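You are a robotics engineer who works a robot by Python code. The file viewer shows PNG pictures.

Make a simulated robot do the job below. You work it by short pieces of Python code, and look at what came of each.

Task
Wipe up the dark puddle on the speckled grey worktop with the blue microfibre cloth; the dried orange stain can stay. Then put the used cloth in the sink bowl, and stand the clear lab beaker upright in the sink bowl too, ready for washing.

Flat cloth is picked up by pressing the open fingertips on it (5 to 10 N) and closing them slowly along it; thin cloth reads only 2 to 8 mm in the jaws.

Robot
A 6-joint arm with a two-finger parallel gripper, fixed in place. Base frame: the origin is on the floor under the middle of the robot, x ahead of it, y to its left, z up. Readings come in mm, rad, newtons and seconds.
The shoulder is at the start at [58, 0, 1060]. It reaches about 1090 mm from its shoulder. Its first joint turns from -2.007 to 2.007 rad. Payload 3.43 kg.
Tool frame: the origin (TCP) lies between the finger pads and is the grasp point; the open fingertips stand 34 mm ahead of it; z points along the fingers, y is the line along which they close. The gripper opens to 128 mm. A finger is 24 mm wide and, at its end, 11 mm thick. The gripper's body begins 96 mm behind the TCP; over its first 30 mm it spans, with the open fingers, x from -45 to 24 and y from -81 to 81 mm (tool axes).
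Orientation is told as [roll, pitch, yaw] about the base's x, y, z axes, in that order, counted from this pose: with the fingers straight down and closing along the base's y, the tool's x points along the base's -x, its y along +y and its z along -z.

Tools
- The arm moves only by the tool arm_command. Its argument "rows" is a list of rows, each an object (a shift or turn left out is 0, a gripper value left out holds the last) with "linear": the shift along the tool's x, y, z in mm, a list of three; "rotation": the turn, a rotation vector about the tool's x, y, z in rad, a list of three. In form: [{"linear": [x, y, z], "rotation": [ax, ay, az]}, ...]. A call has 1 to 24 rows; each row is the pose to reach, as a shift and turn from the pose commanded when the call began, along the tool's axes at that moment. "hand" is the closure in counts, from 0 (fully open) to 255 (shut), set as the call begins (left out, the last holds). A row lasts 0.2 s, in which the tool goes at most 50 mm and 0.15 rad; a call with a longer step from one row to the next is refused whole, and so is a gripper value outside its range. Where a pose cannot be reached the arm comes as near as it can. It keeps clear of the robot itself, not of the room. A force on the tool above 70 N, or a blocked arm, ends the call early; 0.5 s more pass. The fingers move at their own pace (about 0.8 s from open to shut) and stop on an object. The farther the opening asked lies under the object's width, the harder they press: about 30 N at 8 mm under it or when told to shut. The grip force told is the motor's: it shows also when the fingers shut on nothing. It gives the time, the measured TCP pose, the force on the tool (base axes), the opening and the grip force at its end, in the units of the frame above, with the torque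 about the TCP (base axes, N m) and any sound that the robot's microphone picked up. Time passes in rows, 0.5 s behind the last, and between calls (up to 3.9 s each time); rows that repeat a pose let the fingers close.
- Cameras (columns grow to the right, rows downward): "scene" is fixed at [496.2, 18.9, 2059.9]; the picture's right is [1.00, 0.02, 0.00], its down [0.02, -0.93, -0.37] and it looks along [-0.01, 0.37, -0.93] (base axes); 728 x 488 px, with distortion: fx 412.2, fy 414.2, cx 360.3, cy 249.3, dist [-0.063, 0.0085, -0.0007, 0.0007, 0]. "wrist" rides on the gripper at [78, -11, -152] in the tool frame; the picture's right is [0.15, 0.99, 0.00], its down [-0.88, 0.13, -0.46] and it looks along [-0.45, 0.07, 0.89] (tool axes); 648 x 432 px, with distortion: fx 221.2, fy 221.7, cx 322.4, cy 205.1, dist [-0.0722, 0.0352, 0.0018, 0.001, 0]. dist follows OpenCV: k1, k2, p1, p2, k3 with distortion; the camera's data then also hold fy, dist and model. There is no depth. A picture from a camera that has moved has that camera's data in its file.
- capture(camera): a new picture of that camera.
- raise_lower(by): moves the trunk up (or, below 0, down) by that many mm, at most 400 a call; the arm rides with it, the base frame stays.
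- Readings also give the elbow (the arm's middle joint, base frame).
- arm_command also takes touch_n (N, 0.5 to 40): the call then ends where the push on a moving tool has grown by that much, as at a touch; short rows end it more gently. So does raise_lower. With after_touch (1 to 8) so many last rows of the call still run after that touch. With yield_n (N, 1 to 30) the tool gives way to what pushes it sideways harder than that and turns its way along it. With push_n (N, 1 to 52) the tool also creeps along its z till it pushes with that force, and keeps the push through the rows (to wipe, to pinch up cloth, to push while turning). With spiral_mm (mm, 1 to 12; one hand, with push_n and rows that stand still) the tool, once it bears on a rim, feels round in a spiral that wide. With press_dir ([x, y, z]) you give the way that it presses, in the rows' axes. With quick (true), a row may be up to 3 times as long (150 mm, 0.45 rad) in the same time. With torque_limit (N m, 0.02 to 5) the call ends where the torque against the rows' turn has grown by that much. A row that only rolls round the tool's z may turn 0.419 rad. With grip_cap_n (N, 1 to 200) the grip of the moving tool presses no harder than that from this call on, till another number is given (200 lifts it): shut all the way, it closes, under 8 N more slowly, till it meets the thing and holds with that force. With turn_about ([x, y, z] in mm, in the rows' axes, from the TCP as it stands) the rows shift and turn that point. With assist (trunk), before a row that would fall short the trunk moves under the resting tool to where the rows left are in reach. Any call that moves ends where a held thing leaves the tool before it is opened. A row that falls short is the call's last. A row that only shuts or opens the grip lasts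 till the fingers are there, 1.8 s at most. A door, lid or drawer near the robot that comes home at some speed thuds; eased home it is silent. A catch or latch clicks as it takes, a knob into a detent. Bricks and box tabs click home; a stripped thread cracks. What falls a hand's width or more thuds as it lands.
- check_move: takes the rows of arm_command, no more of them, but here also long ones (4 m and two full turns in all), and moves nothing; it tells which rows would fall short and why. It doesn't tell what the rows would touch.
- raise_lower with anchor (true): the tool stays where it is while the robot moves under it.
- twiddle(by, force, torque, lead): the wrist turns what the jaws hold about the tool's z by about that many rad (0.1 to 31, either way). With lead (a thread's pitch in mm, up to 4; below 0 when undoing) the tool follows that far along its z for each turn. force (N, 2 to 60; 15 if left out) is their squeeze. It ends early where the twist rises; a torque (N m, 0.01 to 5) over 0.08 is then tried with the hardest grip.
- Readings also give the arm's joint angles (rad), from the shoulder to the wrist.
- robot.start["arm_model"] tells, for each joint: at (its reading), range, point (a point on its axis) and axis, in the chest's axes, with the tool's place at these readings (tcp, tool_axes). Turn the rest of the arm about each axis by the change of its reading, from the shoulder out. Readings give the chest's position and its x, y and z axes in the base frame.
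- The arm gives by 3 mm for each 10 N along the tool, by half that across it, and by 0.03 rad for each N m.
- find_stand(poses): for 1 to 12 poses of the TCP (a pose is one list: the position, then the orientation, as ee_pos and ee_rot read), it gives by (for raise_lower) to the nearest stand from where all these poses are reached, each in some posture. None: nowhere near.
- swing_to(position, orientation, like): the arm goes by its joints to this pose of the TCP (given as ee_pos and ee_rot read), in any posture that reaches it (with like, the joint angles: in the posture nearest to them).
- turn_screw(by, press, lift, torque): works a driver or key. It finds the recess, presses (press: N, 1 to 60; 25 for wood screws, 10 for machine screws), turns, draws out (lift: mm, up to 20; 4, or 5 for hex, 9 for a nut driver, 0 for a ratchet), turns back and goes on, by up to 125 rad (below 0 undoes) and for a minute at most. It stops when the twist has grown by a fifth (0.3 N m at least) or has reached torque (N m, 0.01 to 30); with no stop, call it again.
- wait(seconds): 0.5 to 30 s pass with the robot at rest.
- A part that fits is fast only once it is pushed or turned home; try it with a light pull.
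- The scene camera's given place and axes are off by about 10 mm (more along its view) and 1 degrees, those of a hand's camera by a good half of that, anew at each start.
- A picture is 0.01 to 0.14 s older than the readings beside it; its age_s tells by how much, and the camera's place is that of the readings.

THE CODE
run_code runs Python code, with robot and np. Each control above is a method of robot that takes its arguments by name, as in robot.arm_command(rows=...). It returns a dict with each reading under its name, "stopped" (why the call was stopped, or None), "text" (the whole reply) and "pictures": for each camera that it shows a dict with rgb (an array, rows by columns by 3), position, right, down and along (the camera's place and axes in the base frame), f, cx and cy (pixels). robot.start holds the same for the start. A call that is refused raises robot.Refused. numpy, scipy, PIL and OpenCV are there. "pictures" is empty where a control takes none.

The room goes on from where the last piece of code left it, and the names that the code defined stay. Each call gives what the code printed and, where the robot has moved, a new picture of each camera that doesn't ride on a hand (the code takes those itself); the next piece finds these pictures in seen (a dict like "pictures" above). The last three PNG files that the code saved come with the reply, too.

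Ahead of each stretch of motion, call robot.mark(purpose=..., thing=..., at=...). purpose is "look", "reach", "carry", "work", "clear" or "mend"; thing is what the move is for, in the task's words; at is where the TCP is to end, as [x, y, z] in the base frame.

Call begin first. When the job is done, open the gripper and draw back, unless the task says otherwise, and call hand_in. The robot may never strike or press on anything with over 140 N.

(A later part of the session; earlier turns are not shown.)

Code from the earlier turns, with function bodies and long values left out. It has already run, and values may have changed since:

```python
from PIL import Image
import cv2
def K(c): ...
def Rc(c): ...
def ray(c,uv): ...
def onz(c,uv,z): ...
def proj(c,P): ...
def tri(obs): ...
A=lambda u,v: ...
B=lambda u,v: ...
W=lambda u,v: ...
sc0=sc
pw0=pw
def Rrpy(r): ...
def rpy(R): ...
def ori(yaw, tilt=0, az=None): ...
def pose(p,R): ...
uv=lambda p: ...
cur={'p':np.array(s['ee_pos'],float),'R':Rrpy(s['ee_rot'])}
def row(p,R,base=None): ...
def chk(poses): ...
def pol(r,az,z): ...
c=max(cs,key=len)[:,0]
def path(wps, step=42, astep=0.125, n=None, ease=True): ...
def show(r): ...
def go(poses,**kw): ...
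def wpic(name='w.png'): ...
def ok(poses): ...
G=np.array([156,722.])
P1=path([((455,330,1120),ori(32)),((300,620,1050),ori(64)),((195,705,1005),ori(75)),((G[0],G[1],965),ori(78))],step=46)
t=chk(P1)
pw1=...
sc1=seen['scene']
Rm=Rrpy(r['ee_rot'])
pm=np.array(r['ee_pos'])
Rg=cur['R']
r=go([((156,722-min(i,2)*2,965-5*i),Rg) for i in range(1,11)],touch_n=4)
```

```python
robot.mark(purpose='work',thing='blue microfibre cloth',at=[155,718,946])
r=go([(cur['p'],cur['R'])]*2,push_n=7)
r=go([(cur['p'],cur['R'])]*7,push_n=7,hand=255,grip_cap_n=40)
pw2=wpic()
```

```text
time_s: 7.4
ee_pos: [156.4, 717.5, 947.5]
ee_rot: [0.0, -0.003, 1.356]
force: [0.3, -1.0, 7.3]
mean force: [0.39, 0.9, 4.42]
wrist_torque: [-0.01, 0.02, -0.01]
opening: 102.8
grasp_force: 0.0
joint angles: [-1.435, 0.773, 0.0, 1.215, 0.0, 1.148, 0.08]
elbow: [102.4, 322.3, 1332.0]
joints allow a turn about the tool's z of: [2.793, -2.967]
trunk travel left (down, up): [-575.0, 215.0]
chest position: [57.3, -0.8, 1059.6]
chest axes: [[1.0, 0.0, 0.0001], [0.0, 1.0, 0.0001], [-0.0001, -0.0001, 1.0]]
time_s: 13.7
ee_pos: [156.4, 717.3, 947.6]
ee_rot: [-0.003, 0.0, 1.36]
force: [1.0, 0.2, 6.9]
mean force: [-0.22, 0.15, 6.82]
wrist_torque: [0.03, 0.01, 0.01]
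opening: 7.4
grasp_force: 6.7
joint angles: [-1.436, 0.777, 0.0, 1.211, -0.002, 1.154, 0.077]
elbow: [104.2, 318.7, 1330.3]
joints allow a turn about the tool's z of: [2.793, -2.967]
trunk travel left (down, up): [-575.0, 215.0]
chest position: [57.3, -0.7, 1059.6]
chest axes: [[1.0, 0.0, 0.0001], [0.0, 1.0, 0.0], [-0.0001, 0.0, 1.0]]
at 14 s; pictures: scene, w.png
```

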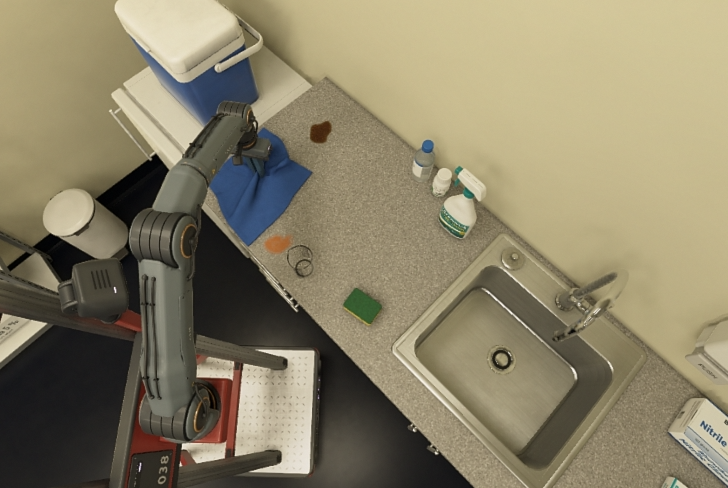

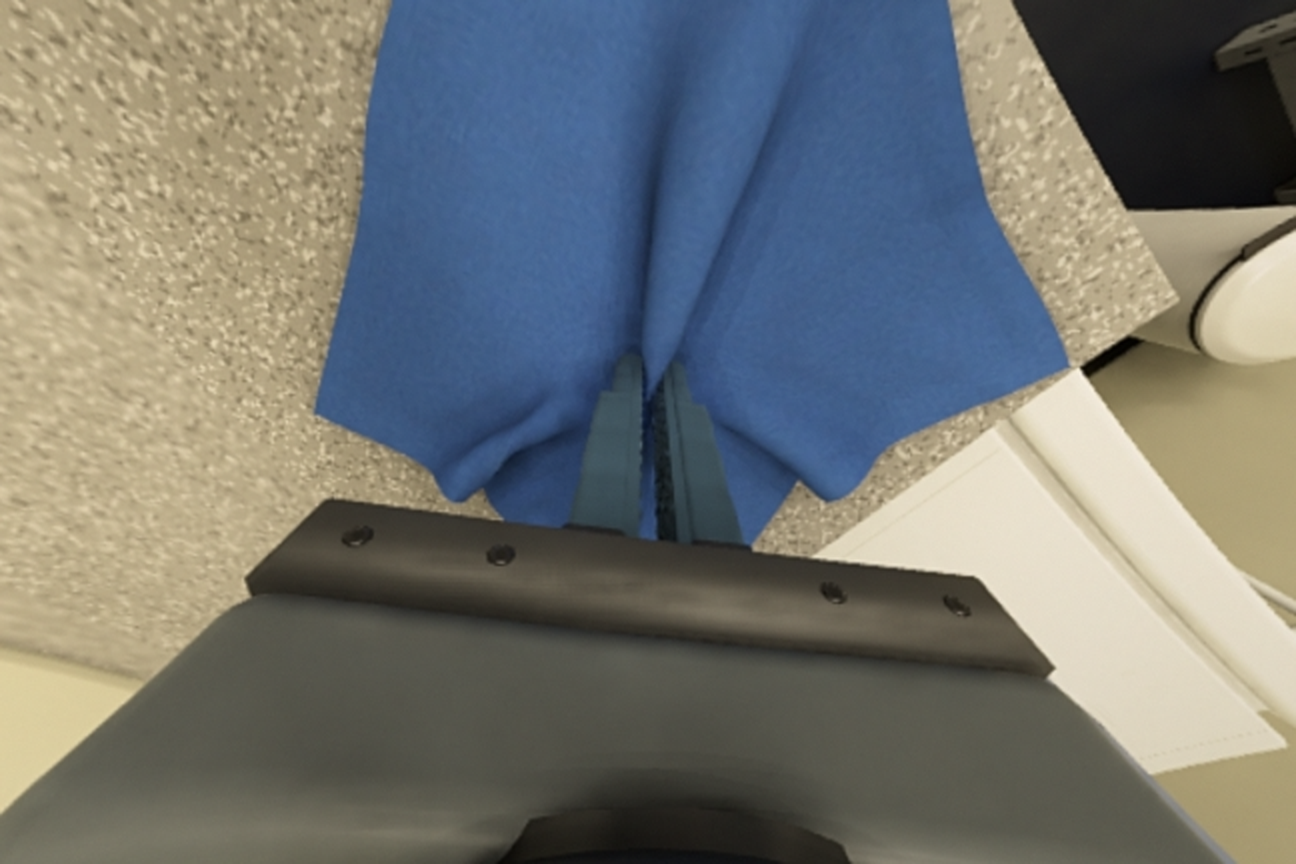

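```python
ZT=911
pud=np.array([onz(sc0,q,ZT) for q in c]); rr=np.hypot(pud[:,0]-58,pud[:,1]); aa=np.degrees(np.arctan2(pud[:,1],pud[:,0]-58))
print(pud.min(0),pud.max(0),rr.min(),rr.max(),aa.min(),aa.max())
Rw=ori(73,42)
def tcp(tip,R): return np.array(tip,float)-34*R[:,2]
top=tcp(pol(935,72.7,ZT+215),Rw)
P2=path([((168,730,1025),ori(77,3)),((235,790,1125),ori(75,22)),(top,Rw)],step=30,astep=0.09)
t=chk(P2); print(len(P2),t)
if 'every' in t and len(P2)<=24:
    robot.mark(purpose='carry',thing='blue microfibre cloth',at=[float(x) for x in top])
    r=go(P2,hand=255)
    pw3=wpic()
```

```text
[309.244 852.231 911.   ] [376.411 939.468 911.   ] 894.0527122879153 989.134606245915 70.47261138573819 74.53647771941087
14 every row is in reach
time_s: 17.1
ee_pos: [329.6, 871.1, 1150.0]
ee_rot: [-0.003, -0.735, 1.281]
force: [-0.6, -0.8, -0.3]
wrist_torque: [-0.03, 0.0, 0.02]
opening: 7.2
grasp_force: 5.4
joint angles: [-1.267, 0.773, 0.0, 0.885, 0.007, 0.75, -0.014]
elbow: [152.1, 310.9, 1331.7]
joints allow a turn about the tool's z of: [2.967, -2.967]
trunk travel left (down, up): [-575.0, 215.0]
chest position: [57.3, -0.5, 1059.6]
chest axes: [[1.0, 0.0, 0.0], [0.0, 1.0, -0.0002], [0.0, 0.0002, 1.0]]
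at 17 s; pictures: scene, w.png
```

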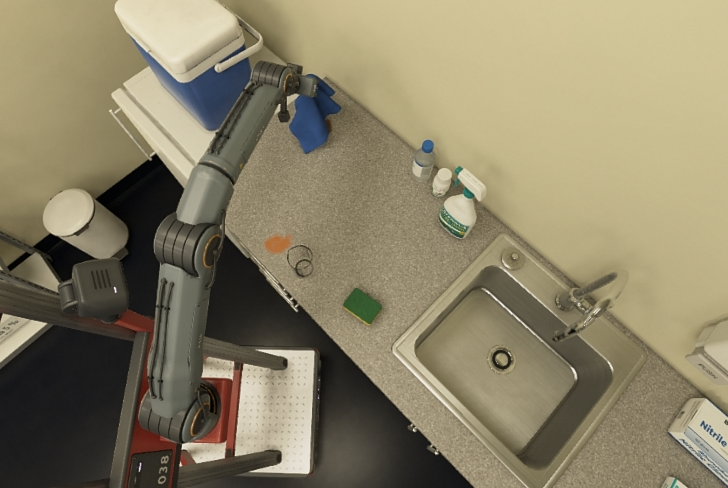

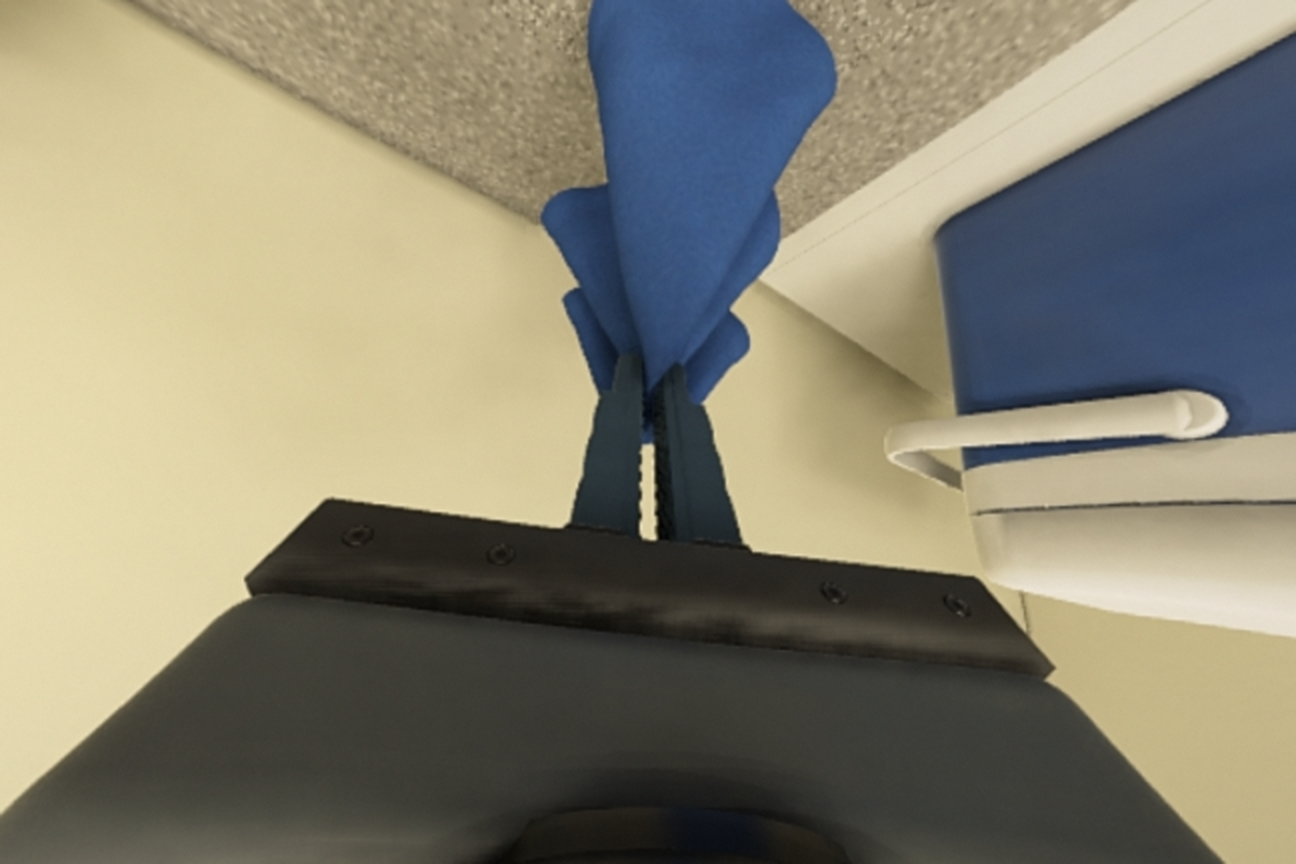

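```python
Image.fromarray(seen['scene']['rgb']).crop((250,50,370,170)).resize((960,960),Image.BICUBIC).save('a.png')
low=tcp(pol(935,72.7,ZT+42),Rw)
P3=path([(low,Rw)],step=22)
t=chk(P3); print(len(P3),t)
robot.mark(purpose='work',thing='dark puddle',at=[float(x) for x in tcp(pol(935,72.7,ZT+14),Rw)])
r=go(P3,hand=255,grip_cap_n=200)
r=go([(low-[0,0,5*i],Rw) for i in range(1,9)],touch_n=5)
pw4=wpic()
```

```text
10 every row is in reach
time_s: 21.1
ee_pos: [327.7, 871.0, 977.3]
ee_rot: [-0.003, -0.734, 1.28]
force: [0.3, -0.7, 1.0]
wrist_torque: [0.05, -0.01, 0.05]
opening: 7.2
grasp_force: 5.4
joint angles: [-1.269, 0.862, 0.0, 1.143, 0.009, 0.401, -0.016]
elbow: [160.8, 330.1, 1301.7]
joints allow a turn about the tool's z of: [2.967, -2.967]
trunk travel left (down, up): [-575.0, 215.0]
chest position: [57.3, -0.5, 1059.6]
chest axes: [[1.0, 0.0, 0.0], [0.0, 1.0, -0.0002], [0.0, 0.0002, 1.0]]
time_s: 22.6
ee_pos: [328.6, 871.4, 967.6]
ee_rot: [-0.004, -0.741, 1.279]
force: [-0.4, -0.4, 4.0]
wrist_torque: [0.05, -0.03, 0.03]
opening: 7.2
grasp_force: 5.7
joint angles: [-1.269, 0.869, 0.0, 1.157, 0.009, 0.375, -0.016]
elbow: [160.5, 334.6, 1299.4]
joints allow a turn about the tool's z of: [2.967, -2.967]
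trunk travel left (down, up): [-575.0, 215.0]
chest position: [57.3, -0.7, 1059.5]
chest axes: [[1.0, 0.0, 0.0001], [0.0, 1.0, 0.0], [-0.0001, 0.0, 1.0]]
stopped in row 5: the force on the tool changed by as much as was asked; the commanded pose now lies on the row's line, as far along as the tool got
at 23 s; pictures: scene, a.png, w.png
```

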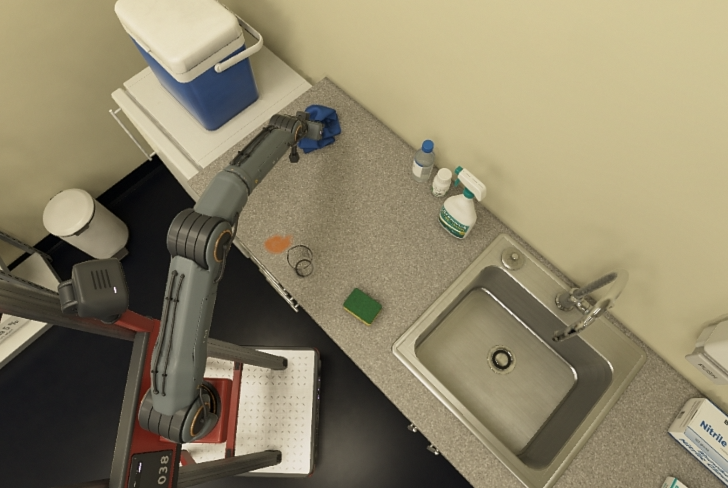

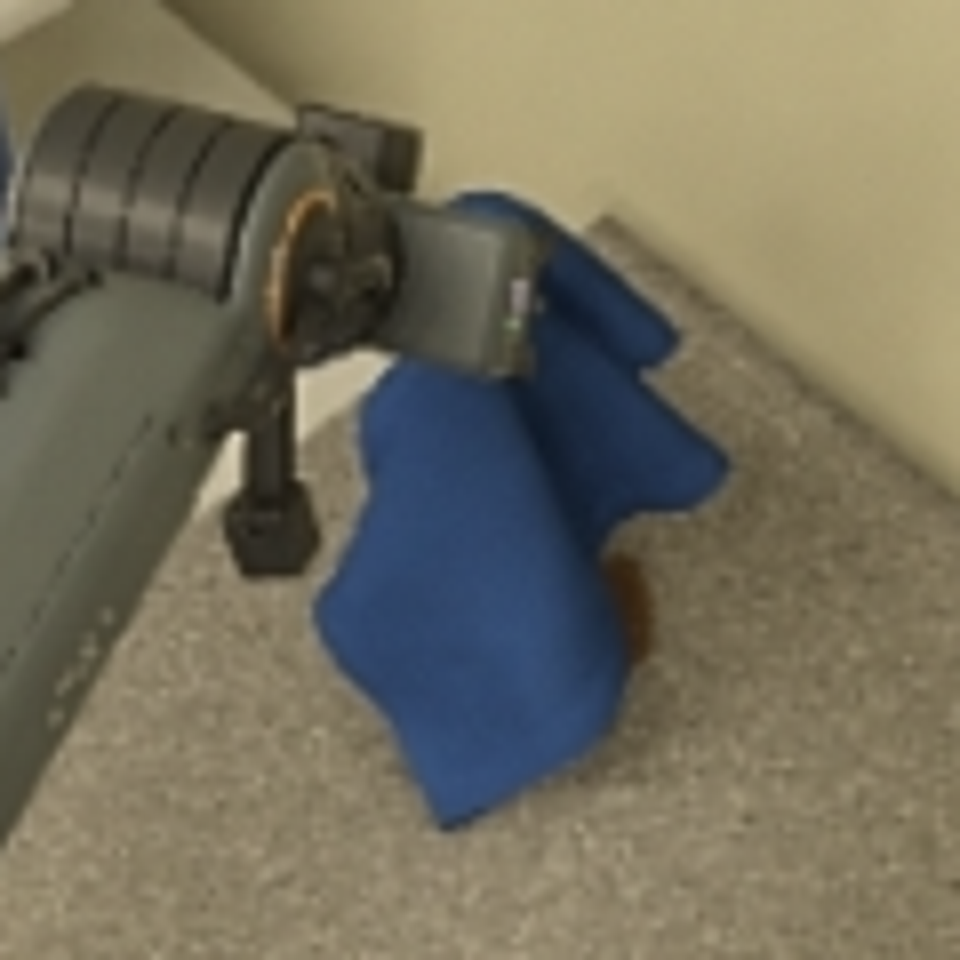

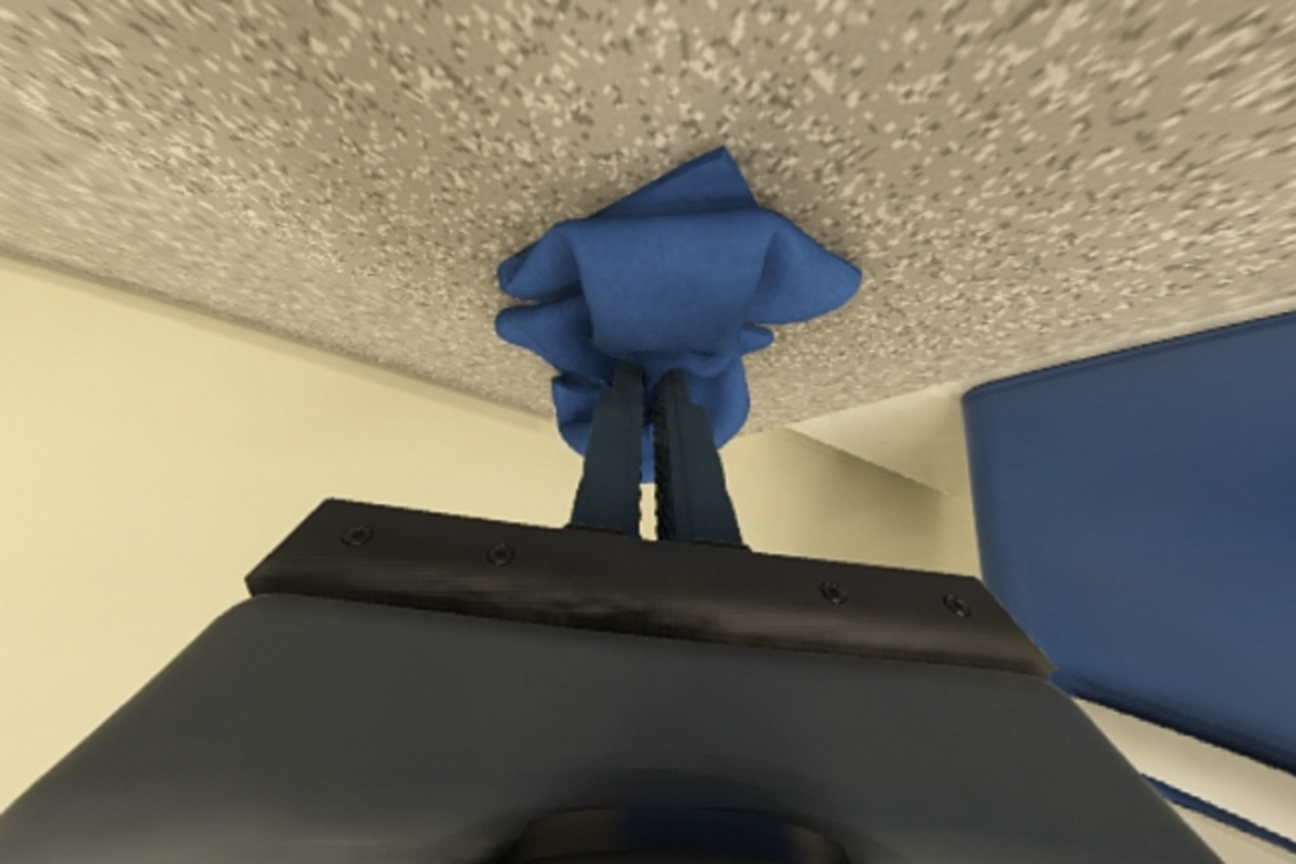

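```python
er=np.array([np.cos(np.radians(72.5)),np.sin(np.radians(72.5)),0]); et=np.array([-er[1],er[0],0])
def wipe(offs,centre,push=7):
    z=cur['p'][2]; R=cur['R']
    ps=[(np.r_[(centre+a*er+b*et)[:2],z],R) for a,b in offs]
    t=chk(ps); print(t)
    if 'every' not in t: return
    robot.mark(purpose='work',thing='dark puddle',at=[float(x) for x in ps[-1][0]])
    return go(ps,push_n=push,press_dir=[float(x) for x in R.T@np.array([0,0,-1.])])
C=tcp(pol(947,72.5,ZT),Rw)
offs=[]
for i in range(1,25):
    th=np.pi+i*2*np.pi/12; k=min(1,0.25+0.75*i/12)
    offs.append((48*k*np.cos(th),36*k*np.sin(th)))
print(np.round(offs))
r=wipe(offs,C)
pw5=wpic()
Image.fromarray(robot.capture(camera='scene')['pictures']['scene']['rgb']).crop((260,70,380,190)).resize((960,960),Image.BICUBIC).save('a.png')
```

```text
[[-13.  -6.]
 [ -9. -12.]
 [ -0. -16.]
 [ 12. -16.]
 [ 23. -10.]
 [ 30.  -0.]
 [ 29.  12.]
 [ 18.  23.]
 [  0.  29.]
 [-21.  27.]
 [-39.  17.]
 [-48.   0.]
 [-42. -18.]
 [-24. -31.]
 [ -0. -36.]
 [ 24. -31.]
 [ 42. -18.]
 [ 48.  -0.]
 [ 42.  18.]
 [ 24.  31.]
 [  0.  36.]
 [-24.  31.]
 [-42.  18.]
 [-48.   0.]]
every row is in reach
time_s: 27.8
ee_pos: [320.6, 835.7, 961.1]
ee_rot: [0.009, -0.738, 1.274]
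force: [-2.6, 2.1, 6.4]
wrist_torque: [0.14, 0.04, 0.04]
opening: 7.2
grasp_force: 5.7
joint angles: [-1.262, 0.787, 0.0, 1.321, 0.052, 0.297, -0.059]
elbow: [155.6, 310.7, 1326.7]
joints allow a turn about the tool's z of: [2.967, -2.967]
trunk travel left (down, up): [-575.0, 215.0]
chest position: [57.1, -0.6, 1059.6]
chest axes: [[1.0, 0.0005, 0.0002], [-0.0005, 1.0, 0.0], [-0.0002, 0.0, 1.0]]
at 28 s; pictures: scene, w.png, a.png
```

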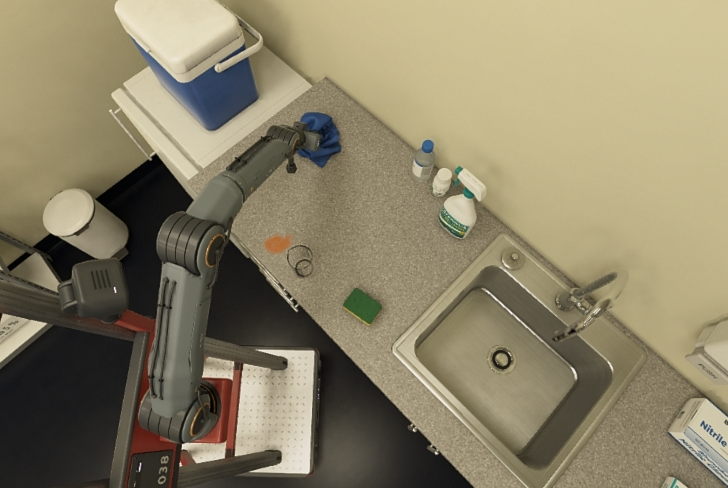

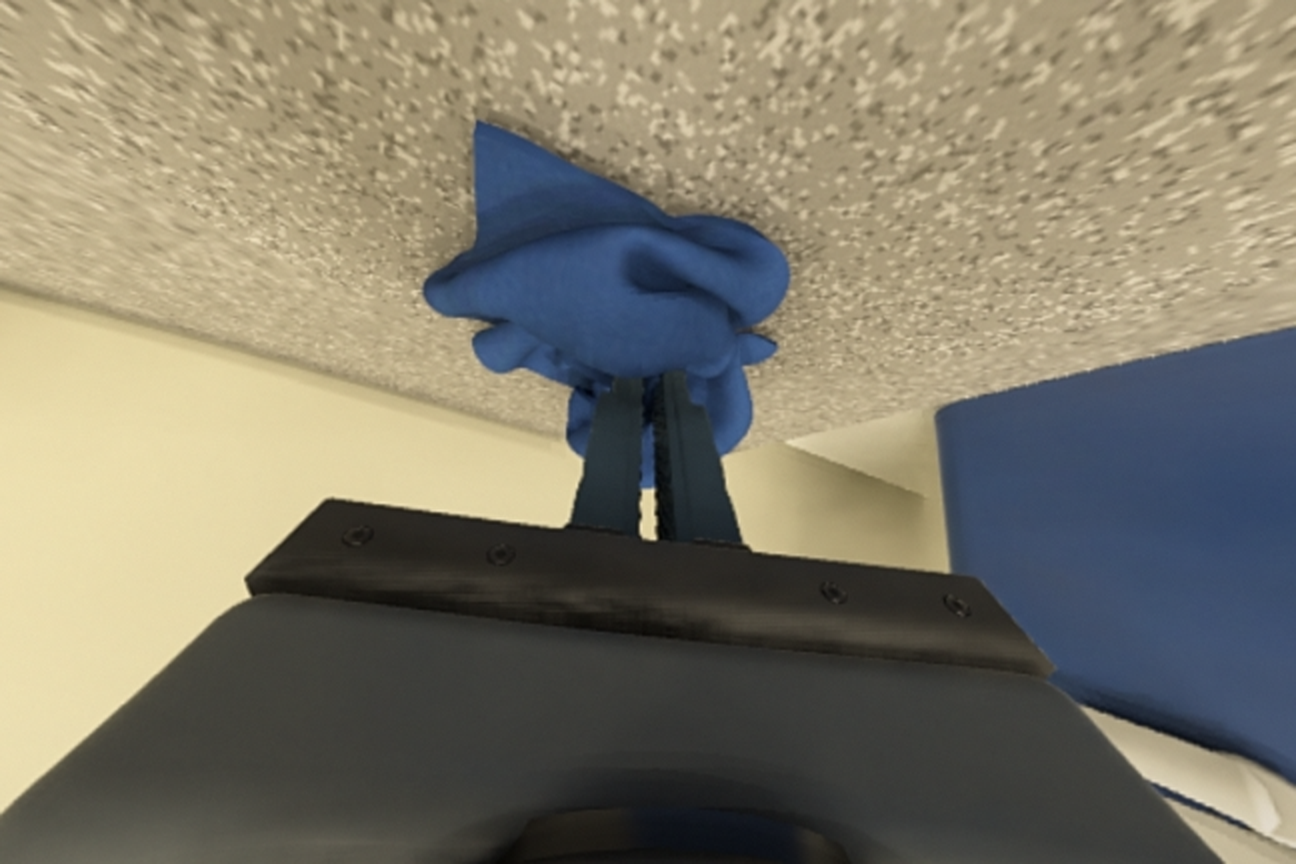

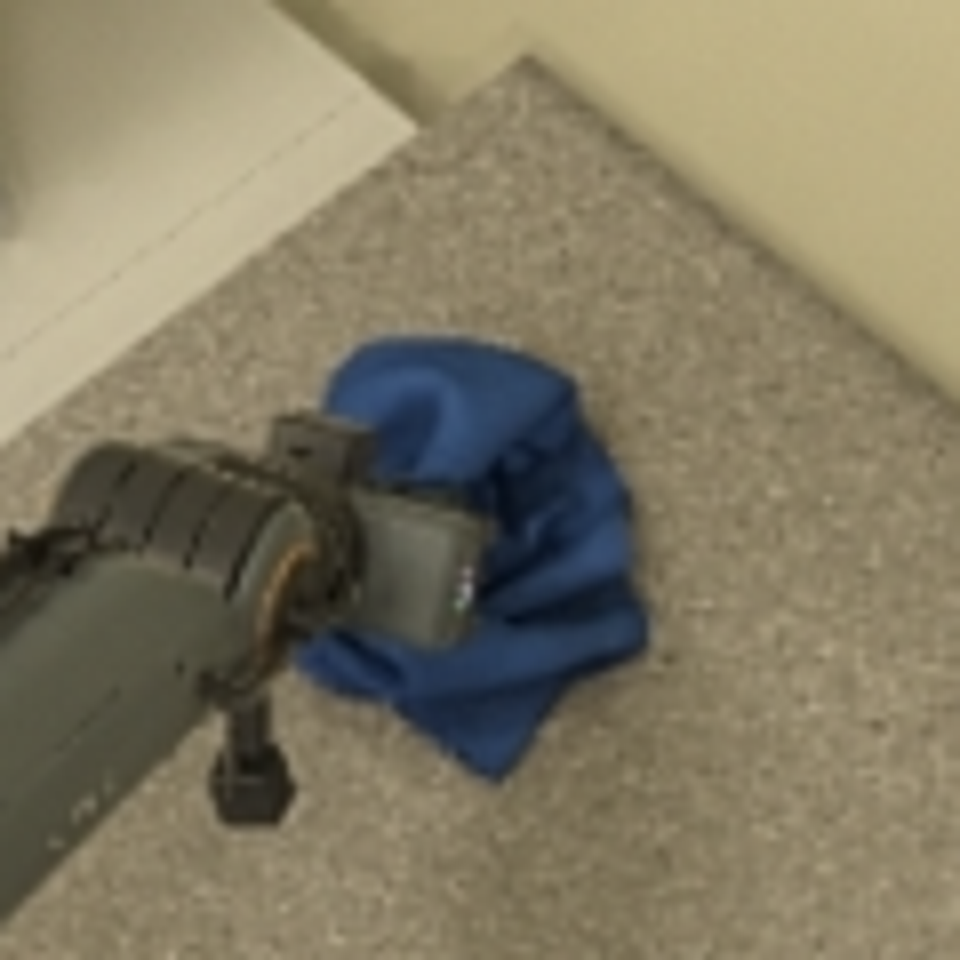

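```python
Image.fromarray(pw5['rgb']).crop((330,130,410,190)).resize((1120,840),Image.BICUBIC).save('a.png')
p=onz(pw5,W(745,330),ZT); print(p, (p-pol(941,72.5,ZT))@er,(p-pol(941,72.5,ZT))@et)
po=pud-pol(941,72.5,ZT); print(np.c_[po@er,po@et][::4].round())
```

```text
[282.809 861.807 911.   ] -51.478391922509154 44.74595049980376
[[ 46.  -6.]
 [ 34.   4.]
 [ 25.  15.]
 [ 17.  27.]
 [  2.  32.]
 [-13.  26.]
 [-30.  23.]
 [-43.  11.]
 [-46.  -5.]
 [-42. -17.]
 [-34. -29.]
 [-20. -31.]
 [ -3. -32.]
 [ 15. -32.]
 [ 30. -26.]
 [ 44. -14.]]
at 28 s; pictures: a.png
```

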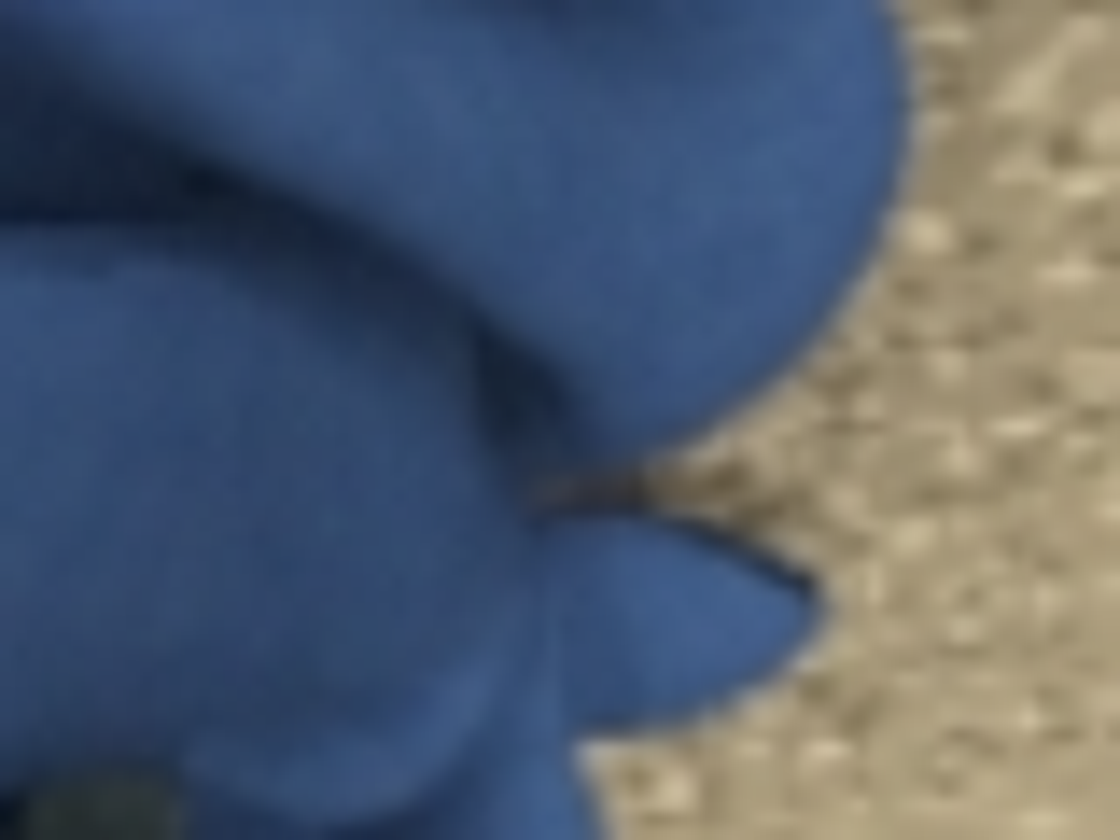

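```python
offs=[]
for i in range(1,25):
    th=np.pi+i*2*np.pi/12; k=1 if i<=12 else 1-0.9*(i-12)/12
    offs.append((56*k*np.cos(th),44*k*np.sin(th)))
r=wipe(offs,C,push=8)
pw6=wpic()
Image.fromarray(robot.capture(camera='scene')['pictures']['scene']['rgb']).crop((260,70,380,190)).resize((960,960),Image.BICUBIC).save('a.png')
```

```text
every row is in reach
time_s: 33.2
ee_pos: [334.4, 876.8, 961.5]
ee_rot: [0.011, -0.737, 1.274]
force: [-2.4, 0.5, 7.9]
wrist_torque: [0.1, 0.05, 0.08]
opening: 7.2
grasp_force: 5.2
joint angles: [-1.26, 0.895, 0.0, 1.121, 0.045, 0.391, -0.051]
elbow: [165.4, 334.7, 1291.9]
joints allow a turn about the tool's z of: [2.967, -2.967]
trunk travel left (down, up): [-575.0, 215.0]
chest position: [57.1, -0.8, 1059.6]
chest axes: [[1.0, 0.0004, 0.0002], [-0.0004, 1.0, 0.0001], [-0.0002, -0.0001, 1.0]]
at 33 s; pictures: scene, w.png, a.png
```

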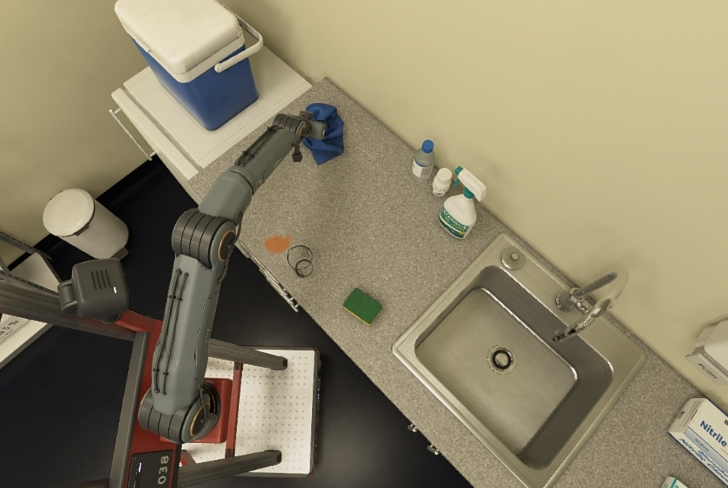

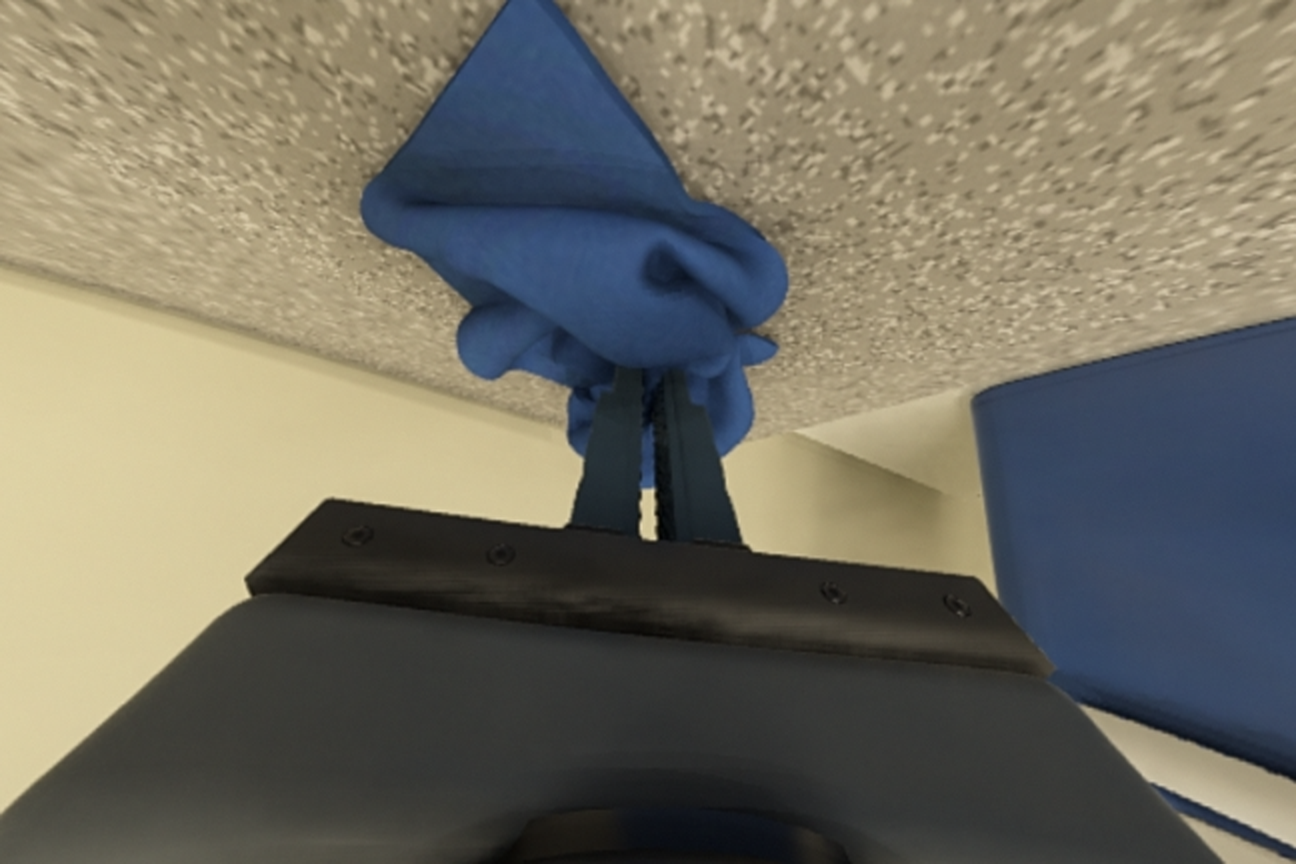

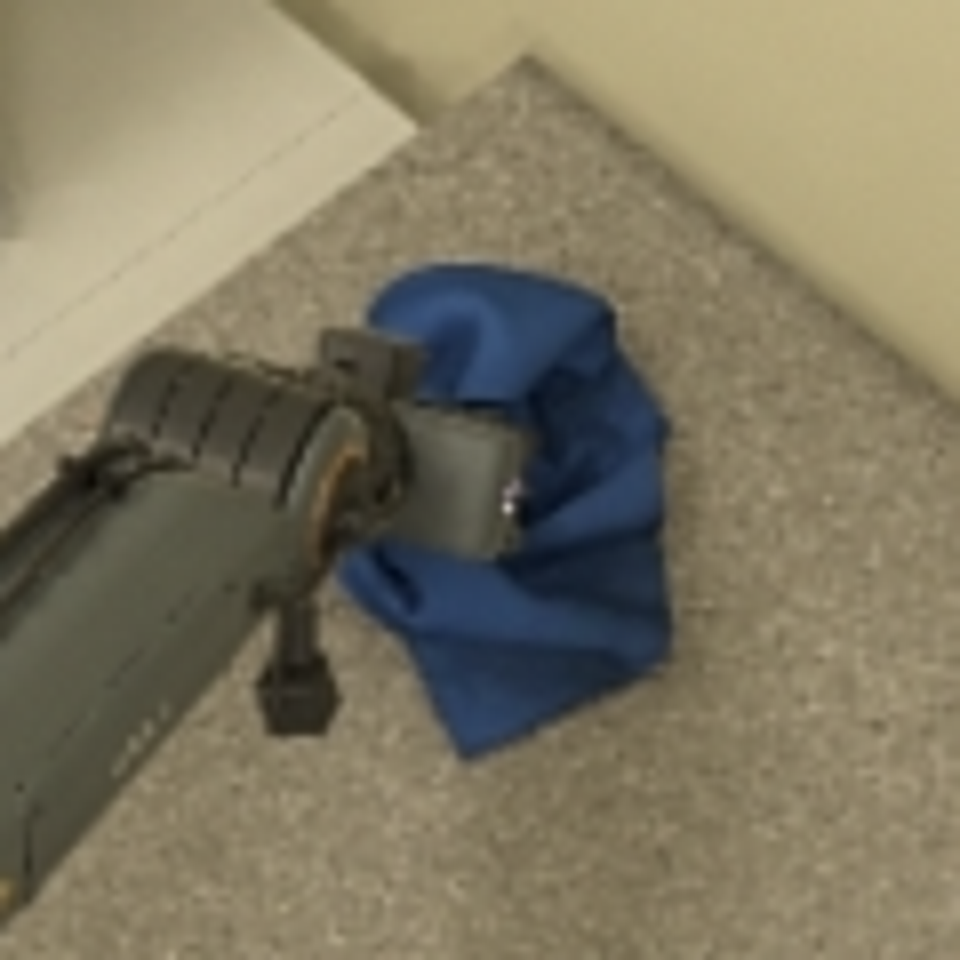

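```python
Ra=ori(71,40);Rb=ori(63,34);Rc_=ori(42,22)
end=tcp(pol(725,42,1200),Rc_)
P4=path([(tcp(pol(925,71.5,1070),Ra),Ra),(tcp(pol(850,64,1180),Rb),Rb),(end,Rc_)],step=34)
t=chk(P4); print(len(P4),t)
if 'every' in t and len(P4)<=24:
    robot.mark(purpose='carry',thing='used cloth',at=[float(x) for x in end])
    r=go(P4)
    pw7=wpic()
    sc7=robot.capture(camera='scene')['pictures']['scene']
    Image.fromarray(sc7['rgb']).crop((260,70,380,190)).resize((960,960),Image.BICUBIC).save('a.png')
```

```text
21 every row is in reach
time_s: 37.9
ee_pos: [586.5, 473.6, 1229.3]
ee_rot: [-0.006, -0.382, 0.728]
force: [0.0, -0.1, -1.0]
wrist_torque: [0.01, -0.03, -0.01]
opening: 7.0
grasp_force: 5.0
joint angles: [-0.737, 0.384, 0.0, 1.216, -0.01, 1.157, 0.01]
elbow: [204.9, 130.4, 1434.0]
joints allow a turn about the tool's z of: [2.967, -2.967]
trunk travel left (down, up): [-575.0, 215.0]
chest position: [57.4, -0.5, 1059.5]
chest axes: [[1.0, 0.0, 0.0], [0.0, 1.0, -0.0002], [0.0, 0.0002, 1.0]]
at 39 s; pictures: scene, w.png, a.png
```

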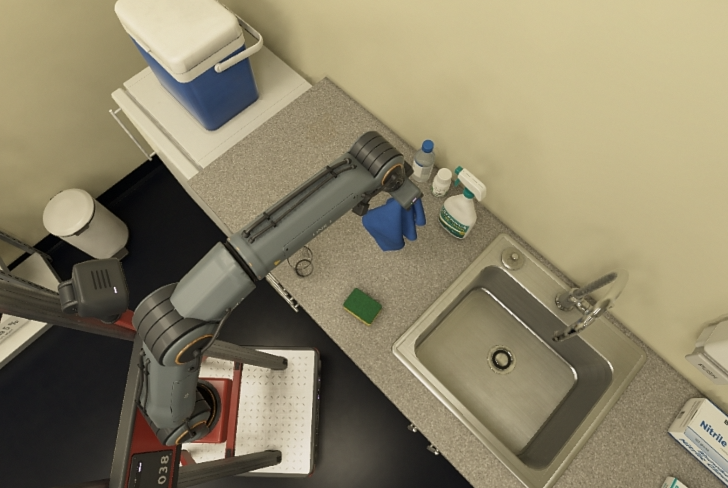

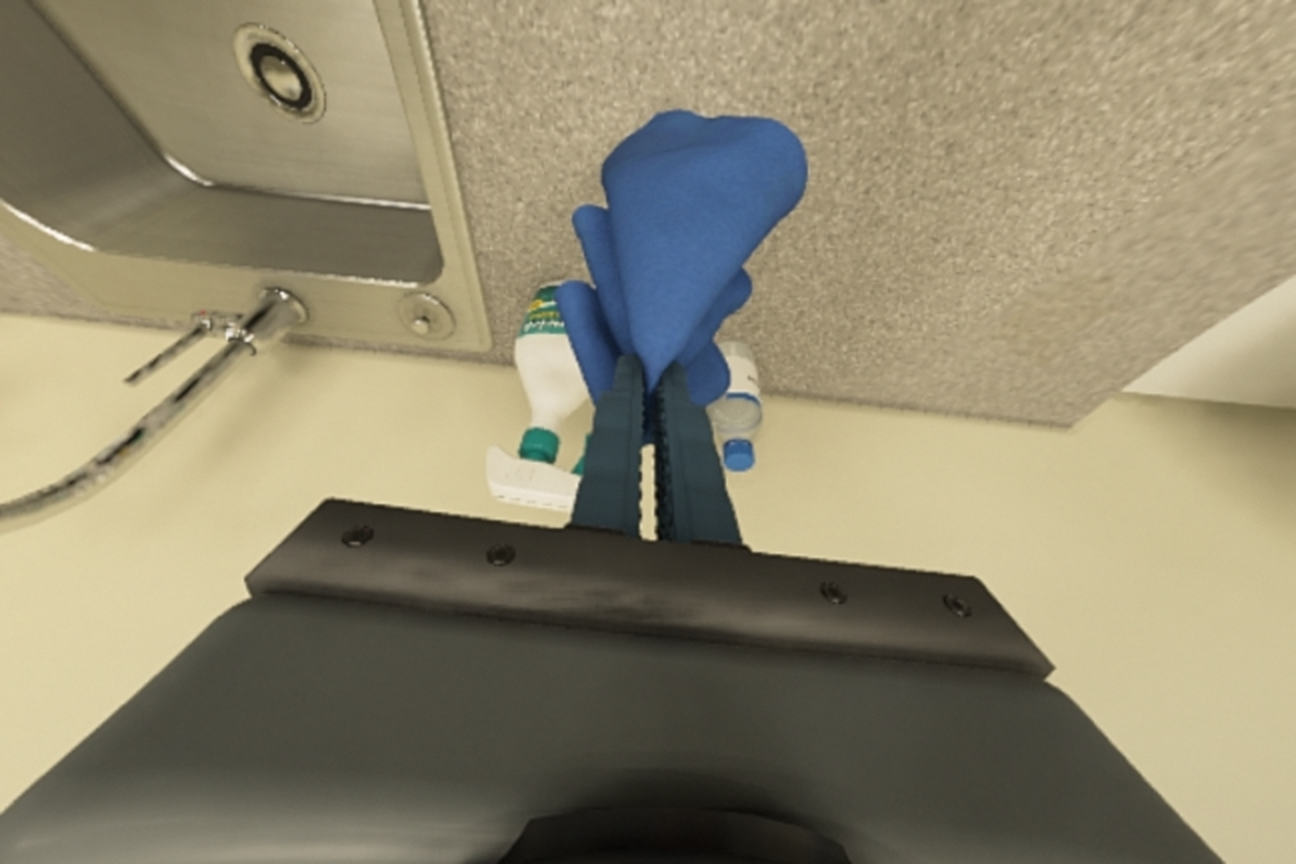

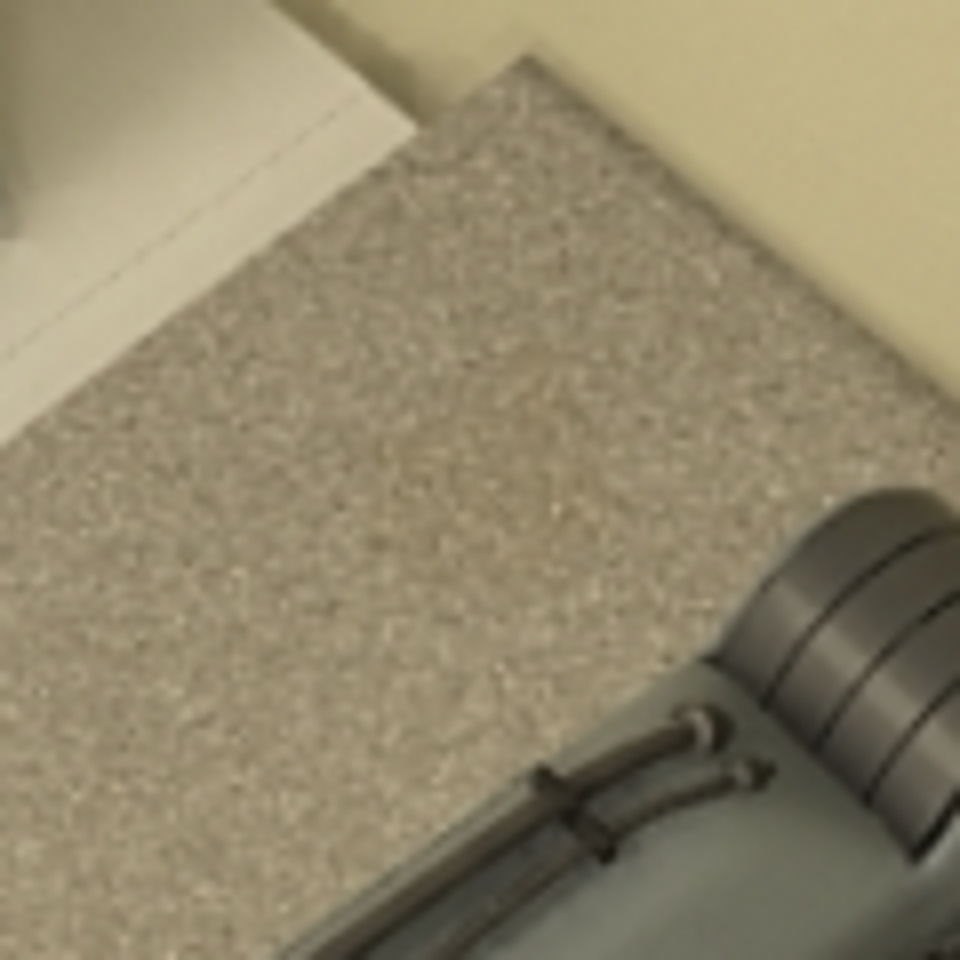

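```python
from scipy.ndimage import gaussian_filter
def avg(n=6): return np.mean([robot.capture(camera='scene')['pictures']['scene']['rgb'].astype(float) for _ in range(n)],0)
I7=avg(); I0=sc0['rgb'].astype(float)
def chroma(I,s=1.5):
    g=lambda x:gaussian_filter(x,s)
    return np.log(g(I[...,0])/g(I[...,2]))
def filmmap(I,name='a.png'):
    c7=chroma(I); base=np.median(c7[100:160,285:352]); d=(c7-base)[90:175,280:365]
    img=cv2.applyColorMap(np.clip((d+0.03)/0.18*255,0,255).astype(np.uint8),cv2.COLORMAP_JET)[...,::-1]
    img=np.ascontiguousarray(cv2.resize(img,None,fx=10,fy=10,interpolation=cv2.INTER_NEAREST))
    cv2.polylines(img,[((c-[280,90])*10+5).astype(np.int32)],True,(255,255,255),1)
    Image.fromarray(img).save(name); return c7-base
d7=filmmap(I7)
print('orig',I0[128:137,315:325].mean((0,1)),'now',I7[128:137,315:325].mean((0,1)),'around',I7[128:137,345:355].mean((0,1)),I7[128:137,290:300].mean((0,1)))
print(d7[108:152:3,300:345:3].round(2))
print('sum now',d7[108:152,300:342].sum(),'orig',(chroma(I0)-np.median(chroma(I0)[100:160,285:352]))[108:152,300:342].clip(0).sum())
```

```text
orig [73.156 40.5   16.589] now [149.12  135.835 106.407] around [149.196 136.848 108.433] [149.68  137.346 109.837]
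[[-0.   -0.   -0.   -0.   -0.   -0.    0.01  0.01  0.01  0.    0.    0.01
   0.    0.    0.01]
 [-0.   -0.   -0.   -0.01 -0.   -0.    0.01  0.01  0.01  0.01  0.01  0.01
   0.01 -0.    0.  ]
 [-0.01 -0.01 -0.   -0.01 -0.   -0.01  0.    0.01  0.03  0.03  0.02  0.01
   0.01  0.    0.01]
 [-0.   -0.01 -0.    0.    0.    0.01  0.01  0.02  0.02  0.03  0.01  0.
   0.01  0.01  0.01]
 [-0.01 -0.01 -0.   -0.    0.    0.01  0.02  0.02  0.03  0.03  0.03  0.01
   0.01  0.    0.  ]
 [-0.    0.    0.    0.01  0.02  0.02  0.02  0.02  0.03  0.03  0.02  0.02
   0.01  0.01  0.01]
 [-0.    0.    0.02  0.03  0.03  0.02  0.02  0.02  0.02  0.03  0.02  0.02
   0.01  0.    0.  ]
 [-0.01 -0.    0.01  0.02  0.03  0.03  0.02  0.02  0.03  0.03  0.03  0.03
   0.01  0.   -0.  ]
 [-0.01 -0.    0.    0.02  0.02  0.02  0.02  0.02  0.03  0.03  0.03  0.02
   0.02  0.01  0.  ]
 [-0.   -0.01  0.01  0.02  0.02  0.02  0.02  0.02  0.03  0.03  0.03  0.02
   0.01  0.01  0.  ]
 [-0.01 -0.01  0.02  0.02  0.02  0.02  0.02  0.02  0.02  0.03  0.02  0.01
   0.    0.    0.  ]
 [-0.01 -0.01 -0.   -0.    0.01  0.02  0.02  0.02  0.02  0.02  0.01  0.
  -0.    0.    0.01]
 [-0.   -0.   -0.   -0.    0.    0.01  0.    0.01  0.01  0.    0.   -0.01
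  -0.01  0.    0.  ]
 [ 0.   -0.01 -0.   -0.01 -0.    0.    0.   -0.   -0.   -0.01 -0.    0.
  -0.    0.    0.  ]
 [-0.01 -0.01 -0.01 -0.01 -0.01 -0.01 -0.   -0.   -0.01 -0.01 -0.01 -0.
  -0.   -0.   -0.01]]
sum now 15.646924832823203 orig 335.41601081867657
at 43 s; pictures: a.png
```

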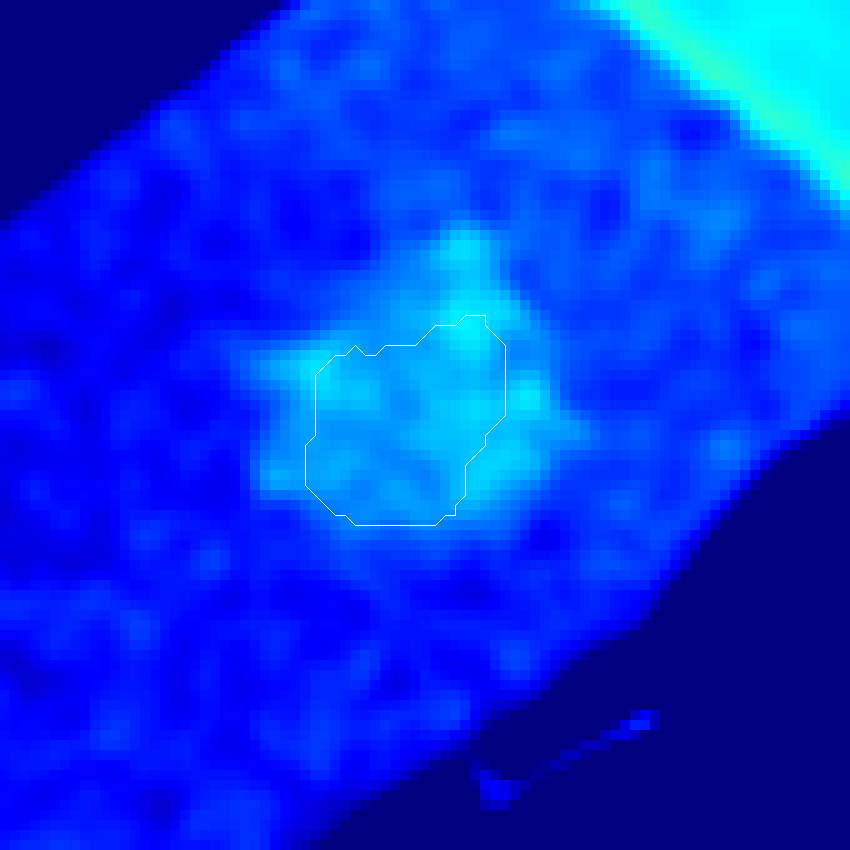

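```python
P0=pol(941,72.5,ZT)
def filmgrid(d):
    ra=np.arange(110,-91,-10); ta=np.arange(90,-91,-10)
    print('     ',' '.join('%3d'%t for t in ta))
    for a in ra:
        q=proj(sc0,[P0+a*er+t*et for t in ta])
        print('%4d '%a,' '.join('%3d'%round(1000*d[int(round(v)),int(round(u))]) for u,v in q))
filmgrid(d7)
for n,a,b in [('drain',B(528,637),W(281,75)),('plugknob',B(578,226),W(421,326)),('faucetbase',B(780,405),W(281,308)),('corner',A(624,68),W(1070,428)),('flBR',B(822,690),W(195,178)),('cap',A(1031,342),W(739,459))]:
    P,e=tri([(sc0,a),(pw7,b)]); print(n,P,uv(P),e)
print(tri([(pw0,W(716,524)),(pw7,W(281,75))]))
```

```text
90  80  70  60  50  40  30  20  10   0 -10 -20 -30 -40 -50 -60 -70 -80 -90
 110    3   5   7   3   2   4   2   3   2   4   7   3   0   4  12  11  15  16   5
 100    4   1   2   6   5   6   7  10   4   5   9   4   3   1   8   3  11  14   4
  90    1   0   0   2  -1   7  10  11   8   3  10   8   6   4   8   4   8   5   2
  80   -4  -2  -4  -3  -4   5   6   4  18  20  16   9   9   6   8   2   4   4   2
  70   -4  -1  -6  -5  -3  -3   6  11  26  30  19   4   9   6   4   4   6   4   6
  60   -5  -3  -4  -7  -4  -8   8  14  20  28  26  17   6   5   2   4   7  -1   1
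  50   -9  -8  -3  -4  -3   4   9  15  19  32  32  30  18   8   5   5   4   0   2
  40   -5  -5  -3   1   1   7  13  17  24  32  35  27  17  13   6   2   0   1   4
  30   -6  -7  -8  -4   0   6  17  18  21  23  28  26  19  19   8   1  -2   1   0
  20  -14  -8  -8  -3   4  12  25  20  20  24  24  26  27  32  19   9   4   6   1
  10  -12  -4   1   5  17  31  32  24  21  21  26  29  29  25  23  19   7   5   1
   0  -11  -3  -3   5  17  23  29  27  25  18  25  27  27  29  24   7   3   2   2
 -10   -8  -6  -6  -5   4  13  22  19  18  20  23  25  29  29  23   5   2   7   4
 -20   -3  -6 -10  -6  -4   8  19  20  22  18  16  17  28  23  16   2   0   3   2
 -30   -2  -4  -6  -4  -4   7  20  21  22  15  21  18  23  17  11  -8  -5   3   3
 -40   -3  -6  -8  -3  -9  -1  21  15  18  16  16  16  11   8   4  -5  -2   3   4
 -50  -10  -6  -8  -7 -10  -7   2   0   5  11  10   5   5  -2  -5  -2   0  -3  -2
 -60   -7  -6  -6  -6  -5  -6  -4  -3   0   4   3  -1  -3  -7 -12  -5  -3  -1  -4
 -70   -6 -10  -1   2  -5   0  -5  -3  -7  -3  -1   0  -5  -4  -5  -3  -1  -3 -17
 -80   -7 -12  -5  -2  -4   1  -6  -4 -10  -8  -9  -5  -4  -4  -6  -5   5  -5 -28
 -90  -12 -12  -7  -6  -4  -5 -10  -6  -5  -6  -7  -1  -3  -4  -9  -9  -5 -18 -40
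drain [929.284 171.683 748.696] [535.7   778.494 748.696] [7.1, 7.1]
plugknob [935.284 440.81  939.771] [349.643 973.036 939.771] [5.6, 5.6]
faucetbase [1071.337  312.301  925.125] [536.715 978.371 925.125] [6.4, 6.4]
corner [ 352.293 1148.761  901.757] [-563.182 1061.395  901.757] [5.1, 5.1]
flBR [1158.084  131.092  749.214] [726.186 911.577 749.214] [7.8, 7.8]
cap [ 679.063  727.9   1069.79 ] [ -34.533  994.864 1069.79 ] [5.4, 5.4]
(array([944.911, 157.782, 722.69 ]), [3.2, 3.2])
at 43 s; pictures: none, as the robot has not moved
```

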